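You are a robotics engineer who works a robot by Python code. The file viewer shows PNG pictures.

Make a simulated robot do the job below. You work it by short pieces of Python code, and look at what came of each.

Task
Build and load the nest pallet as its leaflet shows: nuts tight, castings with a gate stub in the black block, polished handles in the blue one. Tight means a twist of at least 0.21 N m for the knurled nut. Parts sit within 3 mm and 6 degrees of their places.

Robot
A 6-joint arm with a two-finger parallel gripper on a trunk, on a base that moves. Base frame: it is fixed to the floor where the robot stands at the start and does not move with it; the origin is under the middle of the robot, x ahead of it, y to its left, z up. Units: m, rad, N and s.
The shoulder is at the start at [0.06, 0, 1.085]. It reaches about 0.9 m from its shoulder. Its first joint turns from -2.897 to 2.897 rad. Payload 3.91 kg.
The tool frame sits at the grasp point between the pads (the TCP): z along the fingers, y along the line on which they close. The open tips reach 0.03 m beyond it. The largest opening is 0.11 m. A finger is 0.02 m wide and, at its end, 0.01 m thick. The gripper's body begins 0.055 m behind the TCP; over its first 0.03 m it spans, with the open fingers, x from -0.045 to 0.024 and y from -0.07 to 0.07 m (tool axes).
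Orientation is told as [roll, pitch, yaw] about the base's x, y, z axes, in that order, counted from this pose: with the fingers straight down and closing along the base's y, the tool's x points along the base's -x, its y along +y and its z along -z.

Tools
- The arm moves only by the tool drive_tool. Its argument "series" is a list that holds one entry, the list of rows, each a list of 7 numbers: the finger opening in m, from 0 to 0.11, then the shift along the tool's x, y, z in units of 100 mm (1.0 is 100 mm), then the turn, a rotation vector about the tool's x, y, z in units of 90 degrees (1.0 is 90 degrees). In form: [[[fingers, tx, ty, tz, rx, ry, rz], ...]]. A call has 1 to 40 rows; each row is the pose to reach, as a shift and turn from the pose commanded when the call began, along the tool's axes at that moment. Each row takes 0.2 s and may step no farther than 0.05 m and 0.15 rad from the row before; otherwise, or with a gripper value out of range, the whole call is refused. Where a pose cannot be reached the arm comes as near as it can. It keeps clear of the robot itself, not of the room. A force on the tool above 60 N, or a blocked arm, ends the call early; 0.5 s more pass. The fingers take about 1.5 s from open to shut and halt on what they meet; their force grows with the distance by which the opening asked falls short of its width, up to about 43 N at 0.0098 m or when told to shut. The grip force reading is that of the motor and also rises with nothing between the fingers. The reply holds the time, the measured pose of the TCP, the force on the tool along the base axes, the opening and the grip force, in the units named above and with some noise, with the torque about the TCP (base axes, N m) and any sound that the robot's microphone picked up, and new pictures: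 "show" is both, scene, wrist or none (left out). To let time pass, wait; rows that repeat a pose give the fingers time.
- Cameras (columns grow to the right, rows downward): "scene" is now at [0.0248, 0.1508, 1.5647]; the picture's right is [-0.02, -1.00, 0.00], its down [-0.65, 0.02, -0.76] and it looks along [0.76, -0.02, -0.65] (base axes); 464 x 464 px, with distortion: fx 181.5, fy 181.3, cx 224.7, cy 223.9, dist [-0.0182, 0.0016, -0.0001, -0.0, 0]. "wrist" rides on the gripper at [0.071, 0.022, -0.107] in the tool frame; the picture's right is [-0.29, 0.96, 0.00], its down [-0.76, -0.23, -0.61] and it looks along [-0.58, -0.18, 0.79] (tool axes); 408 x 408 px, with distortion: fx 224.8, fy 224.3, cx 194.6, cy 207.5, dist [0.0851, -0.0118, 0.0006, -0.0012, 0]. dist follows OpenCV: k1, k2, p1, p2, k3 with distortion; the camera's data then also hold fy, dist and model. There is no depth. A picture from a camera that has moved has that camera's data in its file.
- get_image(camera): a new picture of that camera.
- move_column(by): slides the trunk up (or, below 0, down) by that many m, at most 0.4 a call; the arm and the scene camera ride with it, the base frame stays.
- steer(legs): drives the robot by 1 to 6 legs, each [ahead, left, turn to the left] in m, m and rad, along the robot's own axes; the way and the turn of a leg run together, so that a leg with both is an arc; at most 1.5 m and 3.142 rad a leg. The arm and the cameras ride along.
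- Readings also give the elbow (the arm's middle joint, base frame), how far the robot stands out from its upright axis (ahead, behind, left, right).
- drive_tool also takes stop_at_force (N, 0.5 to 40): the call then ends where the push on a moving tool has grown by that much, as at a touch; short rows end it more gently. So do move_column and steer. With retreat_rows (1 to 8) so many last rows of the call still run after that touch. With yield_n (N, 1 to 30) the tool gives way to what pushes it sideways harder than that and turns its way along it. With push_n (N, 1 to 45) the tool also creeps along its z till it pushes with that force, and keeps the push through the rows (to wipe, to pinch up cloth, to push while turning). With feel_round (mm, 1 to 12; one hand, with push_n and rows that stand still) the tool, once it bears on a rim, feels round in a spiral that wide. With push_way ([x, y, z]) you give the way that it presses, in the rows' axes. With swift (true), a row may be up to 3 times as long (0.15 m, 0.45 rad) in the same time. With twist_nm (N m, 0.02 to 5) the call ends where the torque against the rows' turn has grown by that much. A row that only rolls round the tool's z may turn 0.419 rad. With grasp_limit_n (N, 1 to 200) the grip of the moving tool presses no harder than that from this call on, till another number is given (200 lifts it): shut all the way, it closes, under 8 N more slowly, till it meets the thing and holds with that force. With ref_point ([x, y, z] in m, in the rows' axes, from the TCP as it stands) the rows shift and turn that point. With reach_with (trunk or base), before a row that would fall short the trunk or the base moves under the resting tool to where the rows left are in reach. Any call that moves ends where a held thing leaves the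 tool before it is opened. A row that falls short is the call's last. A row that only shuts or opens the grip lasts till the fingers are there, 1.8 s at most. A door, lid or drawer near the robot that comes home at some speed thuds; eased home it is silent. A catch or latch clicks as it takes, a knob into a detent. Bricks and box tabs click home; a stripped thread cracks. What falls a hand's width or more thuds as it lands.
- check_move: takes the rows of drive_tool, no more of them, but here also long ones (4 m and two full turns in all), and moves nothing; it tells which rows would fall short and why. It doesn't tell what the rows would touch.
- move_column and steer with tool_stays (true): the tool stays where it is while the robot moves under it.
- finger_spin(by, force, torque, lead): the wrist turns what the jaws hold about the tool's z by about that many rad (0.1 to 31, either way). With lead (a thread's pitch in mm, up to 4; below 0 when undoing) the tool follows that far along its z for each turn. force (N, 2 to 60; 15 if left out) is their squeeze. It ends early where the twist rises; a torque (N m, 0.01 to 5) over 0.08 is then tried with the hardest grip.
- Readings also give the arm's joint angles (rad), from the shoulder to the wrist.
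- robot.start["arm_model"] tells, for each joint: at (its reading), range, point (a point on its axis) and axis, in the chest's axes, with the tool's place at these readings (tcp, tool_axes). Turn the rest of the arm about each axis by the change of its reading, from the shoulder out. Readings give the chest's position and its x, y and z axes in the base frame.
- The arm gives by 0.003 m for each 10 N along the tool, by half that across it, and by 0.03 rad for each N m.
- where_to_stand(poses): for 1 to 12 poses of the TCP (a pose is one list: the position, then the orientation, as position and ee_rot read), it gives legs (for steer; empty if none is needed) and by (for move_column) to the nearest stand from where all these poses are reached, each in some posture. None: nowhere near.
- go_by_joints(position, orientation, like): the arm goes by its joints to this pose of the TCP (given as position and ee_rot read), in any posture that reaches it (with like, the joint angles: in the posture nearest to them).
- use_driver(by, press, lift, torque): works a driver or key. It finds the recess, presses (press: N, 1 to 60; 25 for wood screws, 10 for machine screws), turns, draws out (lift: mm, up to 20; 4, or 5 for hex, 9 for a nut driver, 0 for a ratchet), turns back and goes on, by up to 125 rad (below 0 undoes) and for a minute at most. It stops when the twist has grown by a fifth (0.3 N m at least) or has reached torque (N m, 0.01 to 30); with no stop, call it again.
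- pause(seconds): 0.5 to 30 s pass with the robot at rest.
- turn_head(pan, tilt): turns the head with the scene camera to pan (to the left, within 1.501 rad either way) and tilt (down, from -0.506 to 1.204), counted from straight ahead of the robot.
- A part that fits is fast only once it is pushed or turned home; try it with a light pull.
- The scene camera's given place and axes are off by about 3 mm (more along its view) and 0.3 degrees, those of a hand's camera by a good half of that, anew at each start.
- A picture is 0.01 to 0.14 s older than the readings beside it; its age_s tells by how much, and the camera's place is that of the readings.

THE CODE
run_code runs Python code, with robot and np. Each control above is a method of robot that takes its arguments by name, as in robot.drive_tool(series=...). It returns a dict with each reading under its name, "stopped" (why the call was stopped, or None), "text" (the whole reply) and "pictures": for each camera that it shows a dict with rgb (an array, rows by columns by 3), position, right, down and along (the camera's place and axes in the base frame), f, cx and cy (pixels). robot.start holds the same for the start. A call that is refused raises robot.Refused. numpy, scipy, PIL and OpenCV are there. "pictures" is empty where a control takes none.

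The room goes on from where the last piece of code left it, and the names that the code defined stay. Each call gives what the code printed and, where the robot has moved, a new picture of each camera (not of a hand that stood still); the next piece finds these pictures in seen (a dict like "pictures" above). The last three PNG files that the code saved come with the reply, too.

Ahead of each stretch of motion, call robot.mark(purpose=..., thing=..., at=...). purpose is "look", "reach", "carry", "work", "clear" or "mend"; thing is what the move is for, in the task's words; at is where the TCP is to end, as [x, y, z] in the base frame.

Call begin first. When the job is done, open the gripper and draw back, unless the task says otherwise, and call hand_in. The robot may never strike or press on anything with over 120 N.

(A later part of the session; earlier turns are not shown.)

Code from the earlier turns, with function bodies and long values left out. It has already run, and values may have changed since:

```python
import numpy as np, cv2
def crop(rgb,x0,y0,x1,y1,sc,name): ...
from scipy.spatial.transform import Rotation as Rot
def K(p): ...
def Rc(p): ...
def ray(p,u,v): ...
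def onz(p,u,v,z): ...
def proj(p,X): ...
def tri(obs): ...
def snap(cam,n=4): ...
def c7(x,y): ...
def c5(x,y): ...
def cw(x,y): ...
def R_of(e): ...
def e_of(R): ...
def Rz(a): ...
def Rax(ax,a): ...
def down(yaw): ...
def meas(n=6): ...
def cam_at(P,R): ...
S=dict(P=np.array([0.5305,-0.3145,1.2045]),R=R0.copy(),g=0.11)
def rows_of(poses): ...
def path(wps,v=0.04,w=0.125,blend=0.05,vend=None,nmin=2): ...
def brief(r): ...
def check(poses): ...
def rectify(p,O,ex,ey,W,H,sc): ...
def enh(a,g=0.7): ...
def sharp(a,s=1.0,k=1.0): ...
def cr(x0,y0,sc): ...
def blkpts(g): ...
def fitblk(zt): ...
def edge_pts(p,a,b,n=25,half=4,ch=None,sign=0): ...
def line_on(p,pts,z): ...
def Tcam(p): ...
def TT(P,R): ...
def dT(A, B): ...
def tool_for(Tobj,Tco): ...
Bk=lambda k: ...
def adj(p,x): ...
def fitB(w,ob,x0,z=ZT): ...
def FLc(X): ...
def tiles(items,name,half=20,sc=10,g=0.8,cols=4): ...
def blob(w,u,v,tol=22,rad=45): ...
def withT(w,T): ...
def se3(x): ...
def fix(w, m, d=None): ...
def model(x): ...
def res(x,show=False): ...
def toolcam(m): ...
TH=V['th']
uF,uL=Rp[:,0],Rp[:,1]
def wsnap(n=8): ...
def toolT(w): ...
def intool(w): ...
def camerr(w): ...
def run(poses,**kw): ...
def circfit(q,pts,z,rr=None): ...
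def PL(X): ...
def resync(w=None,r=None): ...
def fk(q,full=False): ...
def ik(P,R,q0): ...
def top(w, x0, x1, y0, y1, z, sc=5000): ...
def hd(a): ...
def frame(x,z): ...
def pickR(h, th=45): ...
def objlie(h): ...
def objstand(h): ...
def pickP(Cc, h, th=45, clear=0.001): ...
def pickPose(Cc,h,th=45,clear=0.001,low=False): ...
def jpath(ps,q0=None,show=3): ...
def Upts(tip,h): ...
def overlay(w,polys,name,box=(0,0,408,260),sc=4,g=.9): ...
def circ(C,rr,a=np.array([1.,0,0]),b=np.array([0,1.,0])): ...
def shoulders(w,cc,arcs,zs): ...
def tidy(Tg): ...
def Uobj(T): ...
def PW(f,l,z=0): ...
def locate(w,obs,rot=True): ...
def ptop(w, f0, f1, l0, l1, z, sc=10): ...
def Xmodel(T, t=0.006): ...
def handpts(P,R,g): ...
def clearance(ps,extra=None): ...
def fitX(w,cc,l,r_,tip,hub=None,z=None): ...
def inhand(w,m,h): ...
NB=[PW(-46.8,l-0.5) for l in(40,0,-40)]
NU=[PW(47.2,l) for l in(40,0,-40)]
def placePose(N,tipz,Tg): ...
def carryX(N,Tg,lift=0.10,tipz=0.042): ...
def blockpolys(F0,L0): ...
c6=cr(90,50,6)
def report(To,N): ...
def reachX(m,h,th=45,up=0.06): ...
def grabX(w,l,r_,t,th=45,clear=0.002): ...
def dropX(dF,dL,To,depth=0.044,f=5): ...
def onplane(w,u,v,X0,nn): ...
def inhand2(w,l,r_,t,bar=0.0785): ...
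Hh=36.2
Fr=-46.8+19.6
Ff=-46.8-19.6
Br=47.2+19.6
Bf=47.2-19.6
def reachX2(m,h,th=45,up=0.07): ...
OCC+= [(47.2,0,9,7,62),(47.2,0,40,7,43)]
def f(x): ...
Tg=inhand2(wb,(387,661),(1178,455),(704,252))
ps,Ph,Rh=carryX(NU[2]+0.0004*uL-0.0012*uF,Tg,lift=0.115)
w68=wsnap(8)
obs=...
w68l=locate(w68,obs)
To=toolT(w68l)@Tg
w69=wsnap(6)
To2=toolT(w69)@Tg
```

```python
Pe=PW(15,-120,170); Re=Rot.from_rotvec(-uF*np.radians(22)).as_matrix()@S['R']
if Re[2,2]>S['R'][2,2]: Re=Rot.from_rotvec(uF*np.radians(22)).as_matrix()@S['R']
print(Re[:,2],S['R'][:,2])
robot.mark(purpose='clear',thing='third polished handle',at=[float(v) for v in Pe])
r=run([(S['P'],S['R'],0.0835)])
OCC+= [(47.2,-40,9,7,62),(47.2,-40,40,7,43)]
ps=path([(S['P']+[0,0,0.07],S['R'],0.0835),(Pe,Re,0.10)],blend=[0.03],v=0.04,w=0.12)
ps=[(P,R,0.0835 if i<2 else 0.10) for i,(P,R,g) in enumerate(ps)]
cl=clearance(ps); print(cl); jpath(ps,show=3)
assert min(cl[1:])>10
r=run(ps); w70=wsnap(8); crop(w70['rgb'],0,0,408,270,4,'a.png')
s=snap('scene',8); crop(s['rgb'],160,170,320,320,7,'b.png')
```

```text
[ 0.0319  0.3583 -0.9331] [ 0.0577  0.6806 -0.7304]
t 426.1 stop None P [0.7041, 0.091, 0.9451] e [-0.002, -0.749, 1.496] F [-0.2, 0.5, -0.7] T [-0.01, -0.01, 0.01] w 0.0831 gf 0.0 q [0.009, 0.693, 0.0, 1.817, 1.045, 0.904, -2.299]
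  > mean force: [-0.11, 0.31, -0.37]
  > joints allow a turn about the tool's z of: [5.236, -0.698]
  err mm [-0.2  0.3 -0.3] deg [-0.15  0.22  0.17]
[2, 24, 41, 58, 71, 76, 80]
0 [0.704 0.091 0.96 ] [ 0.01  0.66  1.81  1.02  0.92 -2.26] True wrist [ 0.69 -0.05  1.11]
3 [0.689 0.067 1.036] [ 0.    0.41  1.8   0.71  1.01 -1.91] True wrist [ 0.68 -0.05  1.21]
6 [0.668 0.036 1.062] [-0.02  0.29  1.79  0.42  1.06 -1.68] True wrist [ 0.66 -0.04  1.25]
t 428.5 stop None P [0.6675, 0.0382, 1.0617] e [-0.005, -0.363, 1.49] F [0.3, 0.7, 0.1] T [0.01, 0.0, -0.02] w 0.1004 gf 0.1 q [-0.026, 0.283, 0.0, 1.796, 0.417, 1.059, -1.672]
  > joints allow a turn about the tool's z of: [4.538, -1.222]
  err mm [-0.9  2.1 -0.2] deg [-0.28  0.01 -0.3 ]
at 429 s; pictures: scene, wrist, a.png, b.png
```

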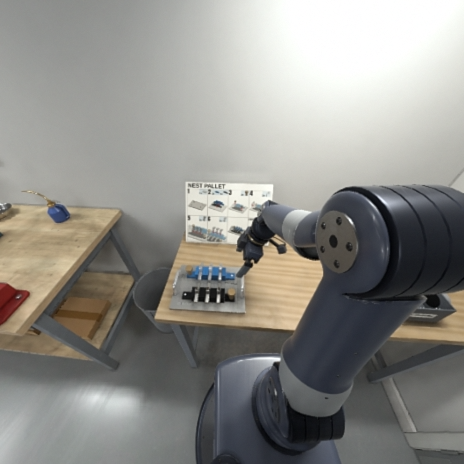

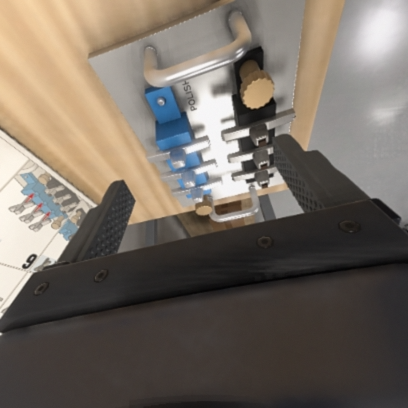

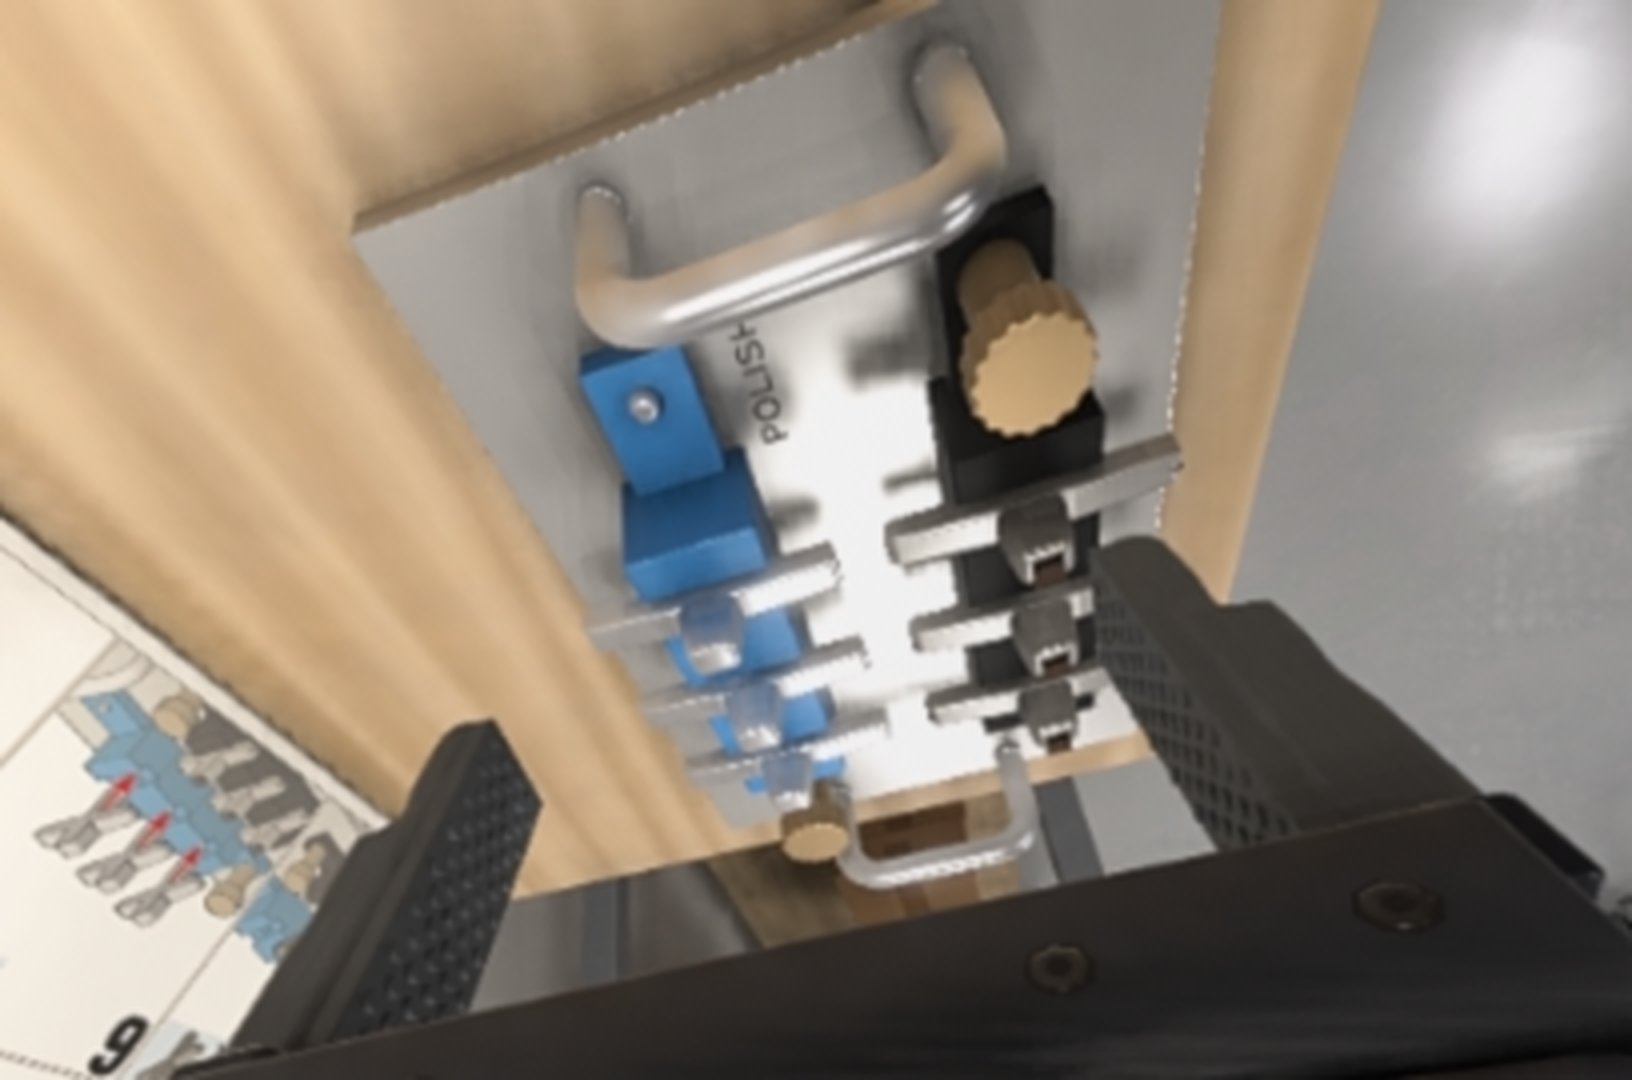

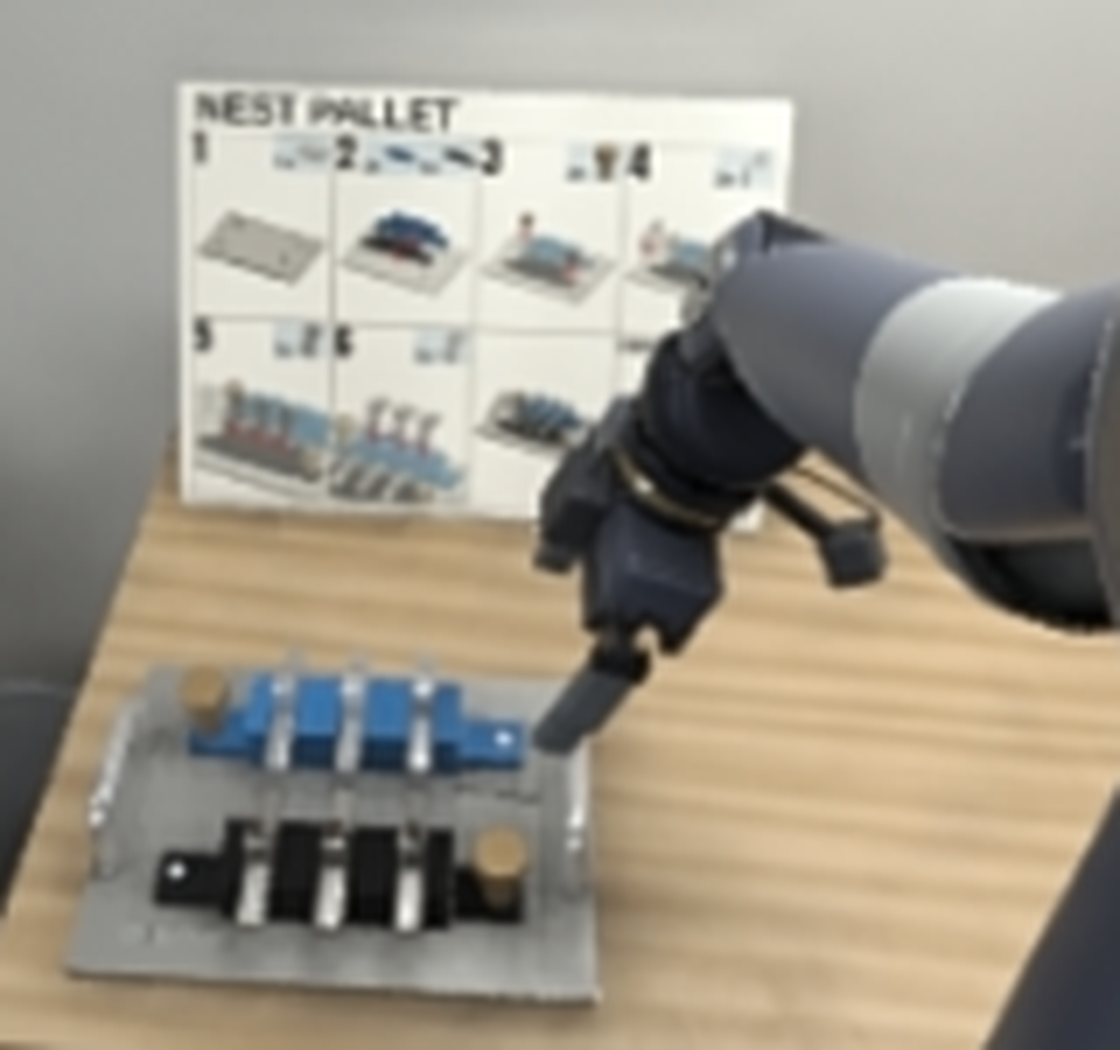

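```python
c4=cr(0,0,4)
obs=[(PW(Br,-62,Hh),c4(623,565)),(PW(Br,-47.5,Hh),c4(643,603)),(PW(Bf,-62,Hh),c4(762,522)),(PW(Bf,-47.5,Hh),c4(775,560)),(PW(Br,-7.5,Hh),c4(690,686)),(PW(Br,32.5,Hh),c4(729,754)),(PW(Ff,-62.5,Hh),c4(1104,415))]
w70l=locate(w70,obs)
polys=[Xmodel(TT(N+[0,0,0.0355],objstand(TH-180)),.004) for N in list(NB)+list(NU)]
overlay(w70l,polys,'a.png',box=(135,95,310,215),sc=9,g=.9)
crop(w70['rgb'],135,95,310,215,9,'b.png')
overlay(w70l,[],'c.png',box=(0,150,110,280),sc=9,g=1.2)
```

```text
locate: shift mm [ 1.2 -1.2 -1.1] deg [-0.06 -0.01  0.14] res px [ 0.5 -0.1  0.6 -0.5 -1.5  0.8 -1.1  1.   0.7 -0.2  0.4 -0.4  0.5 -0.7]
at 429 s; pictures: a.png, b.png, c.png
```

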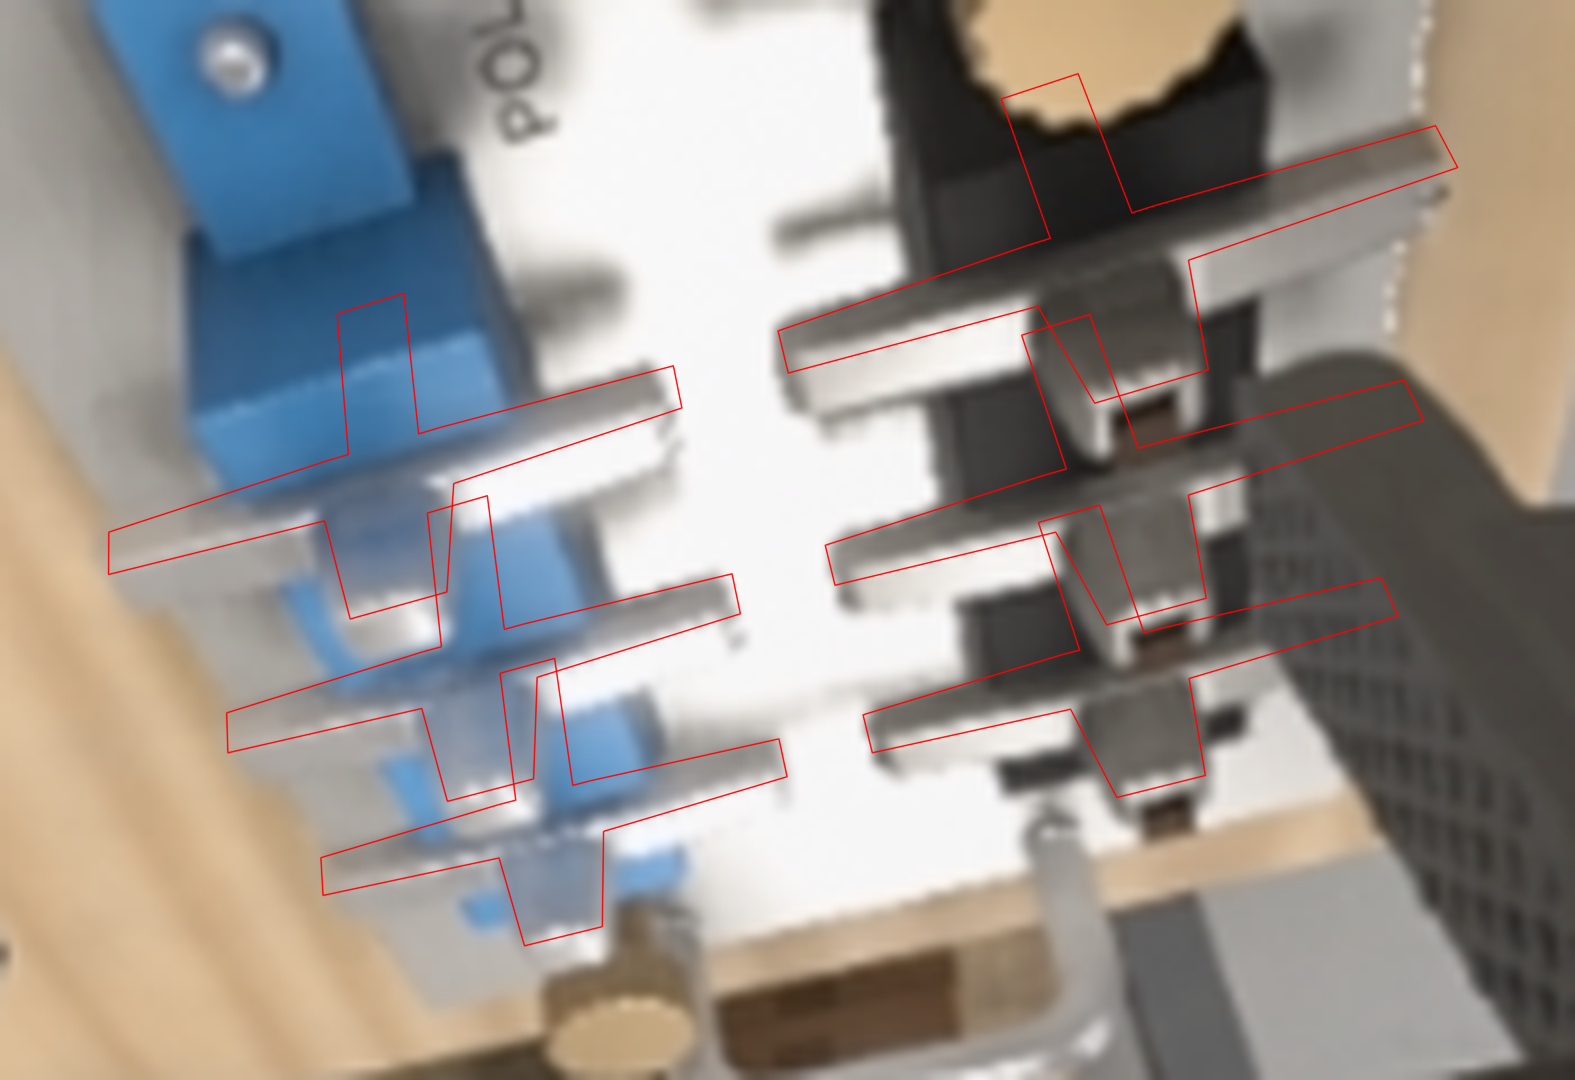

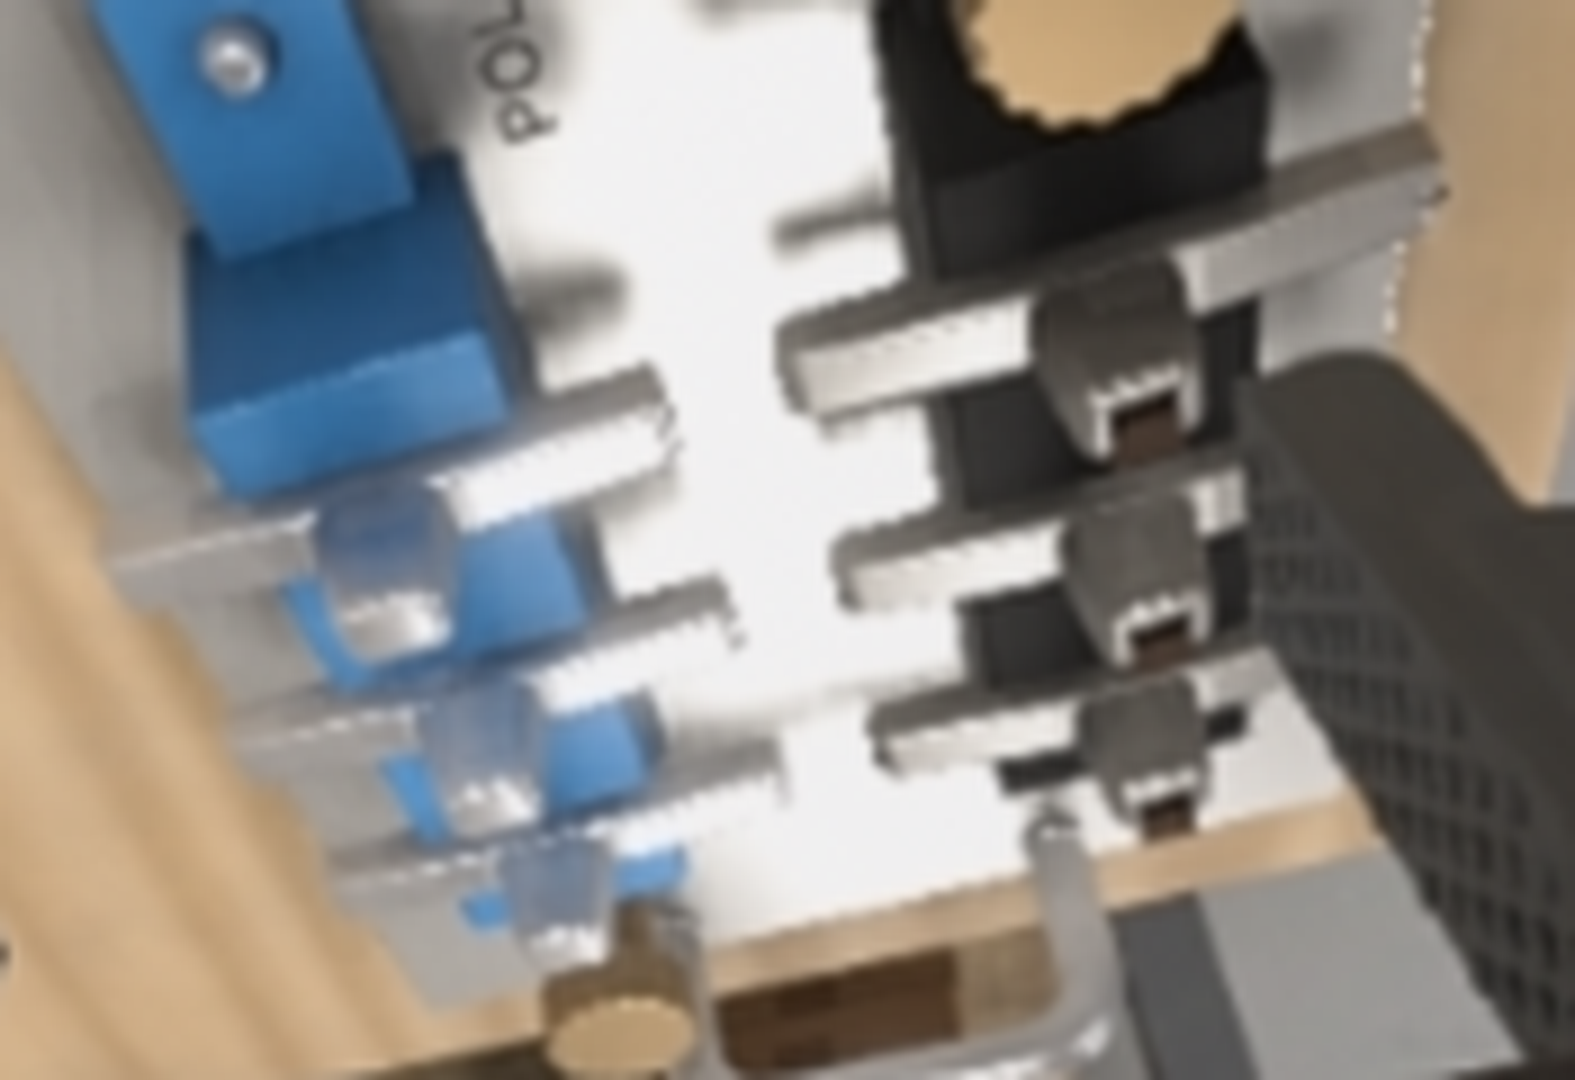

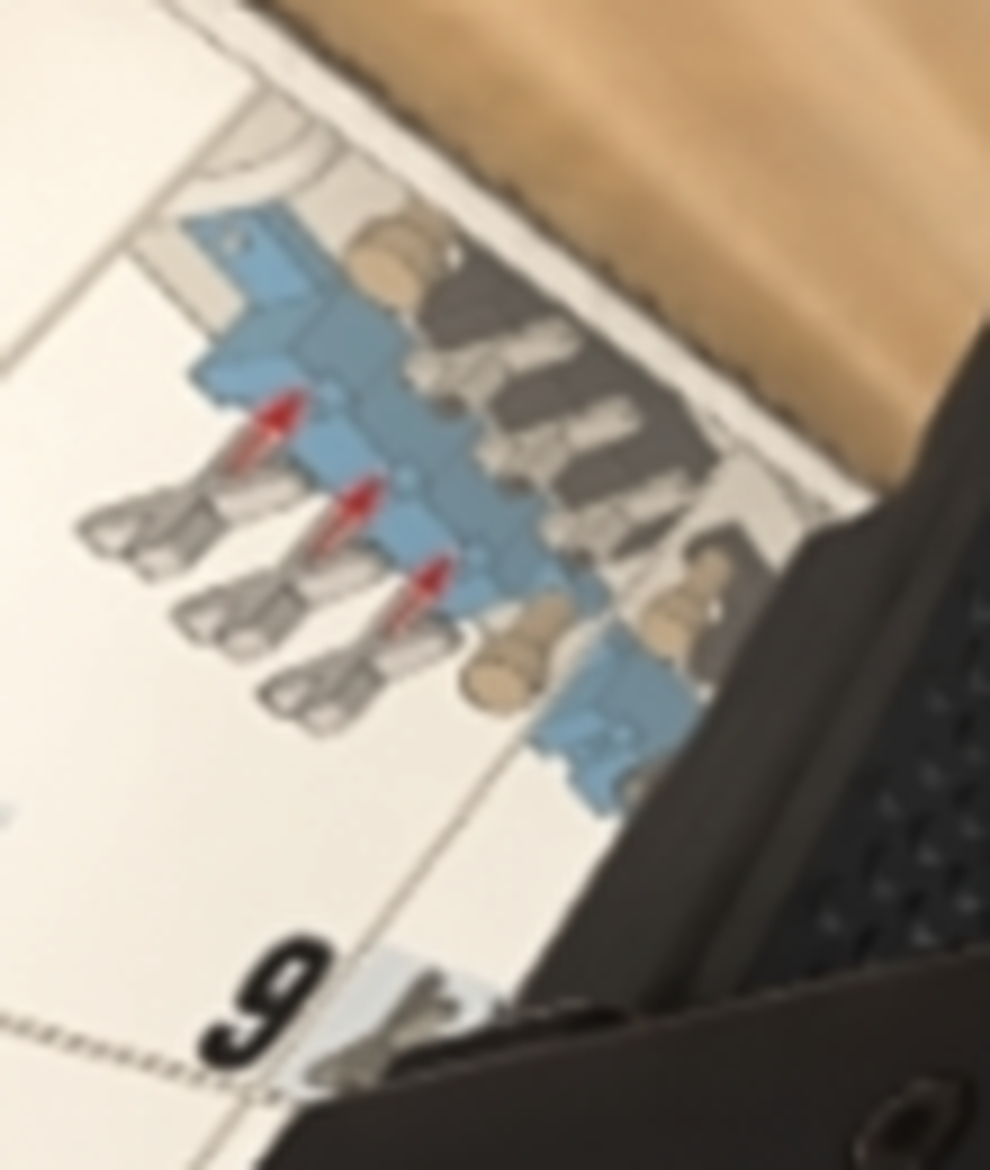

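Request:
hand_in()

```text
Handed in.
```

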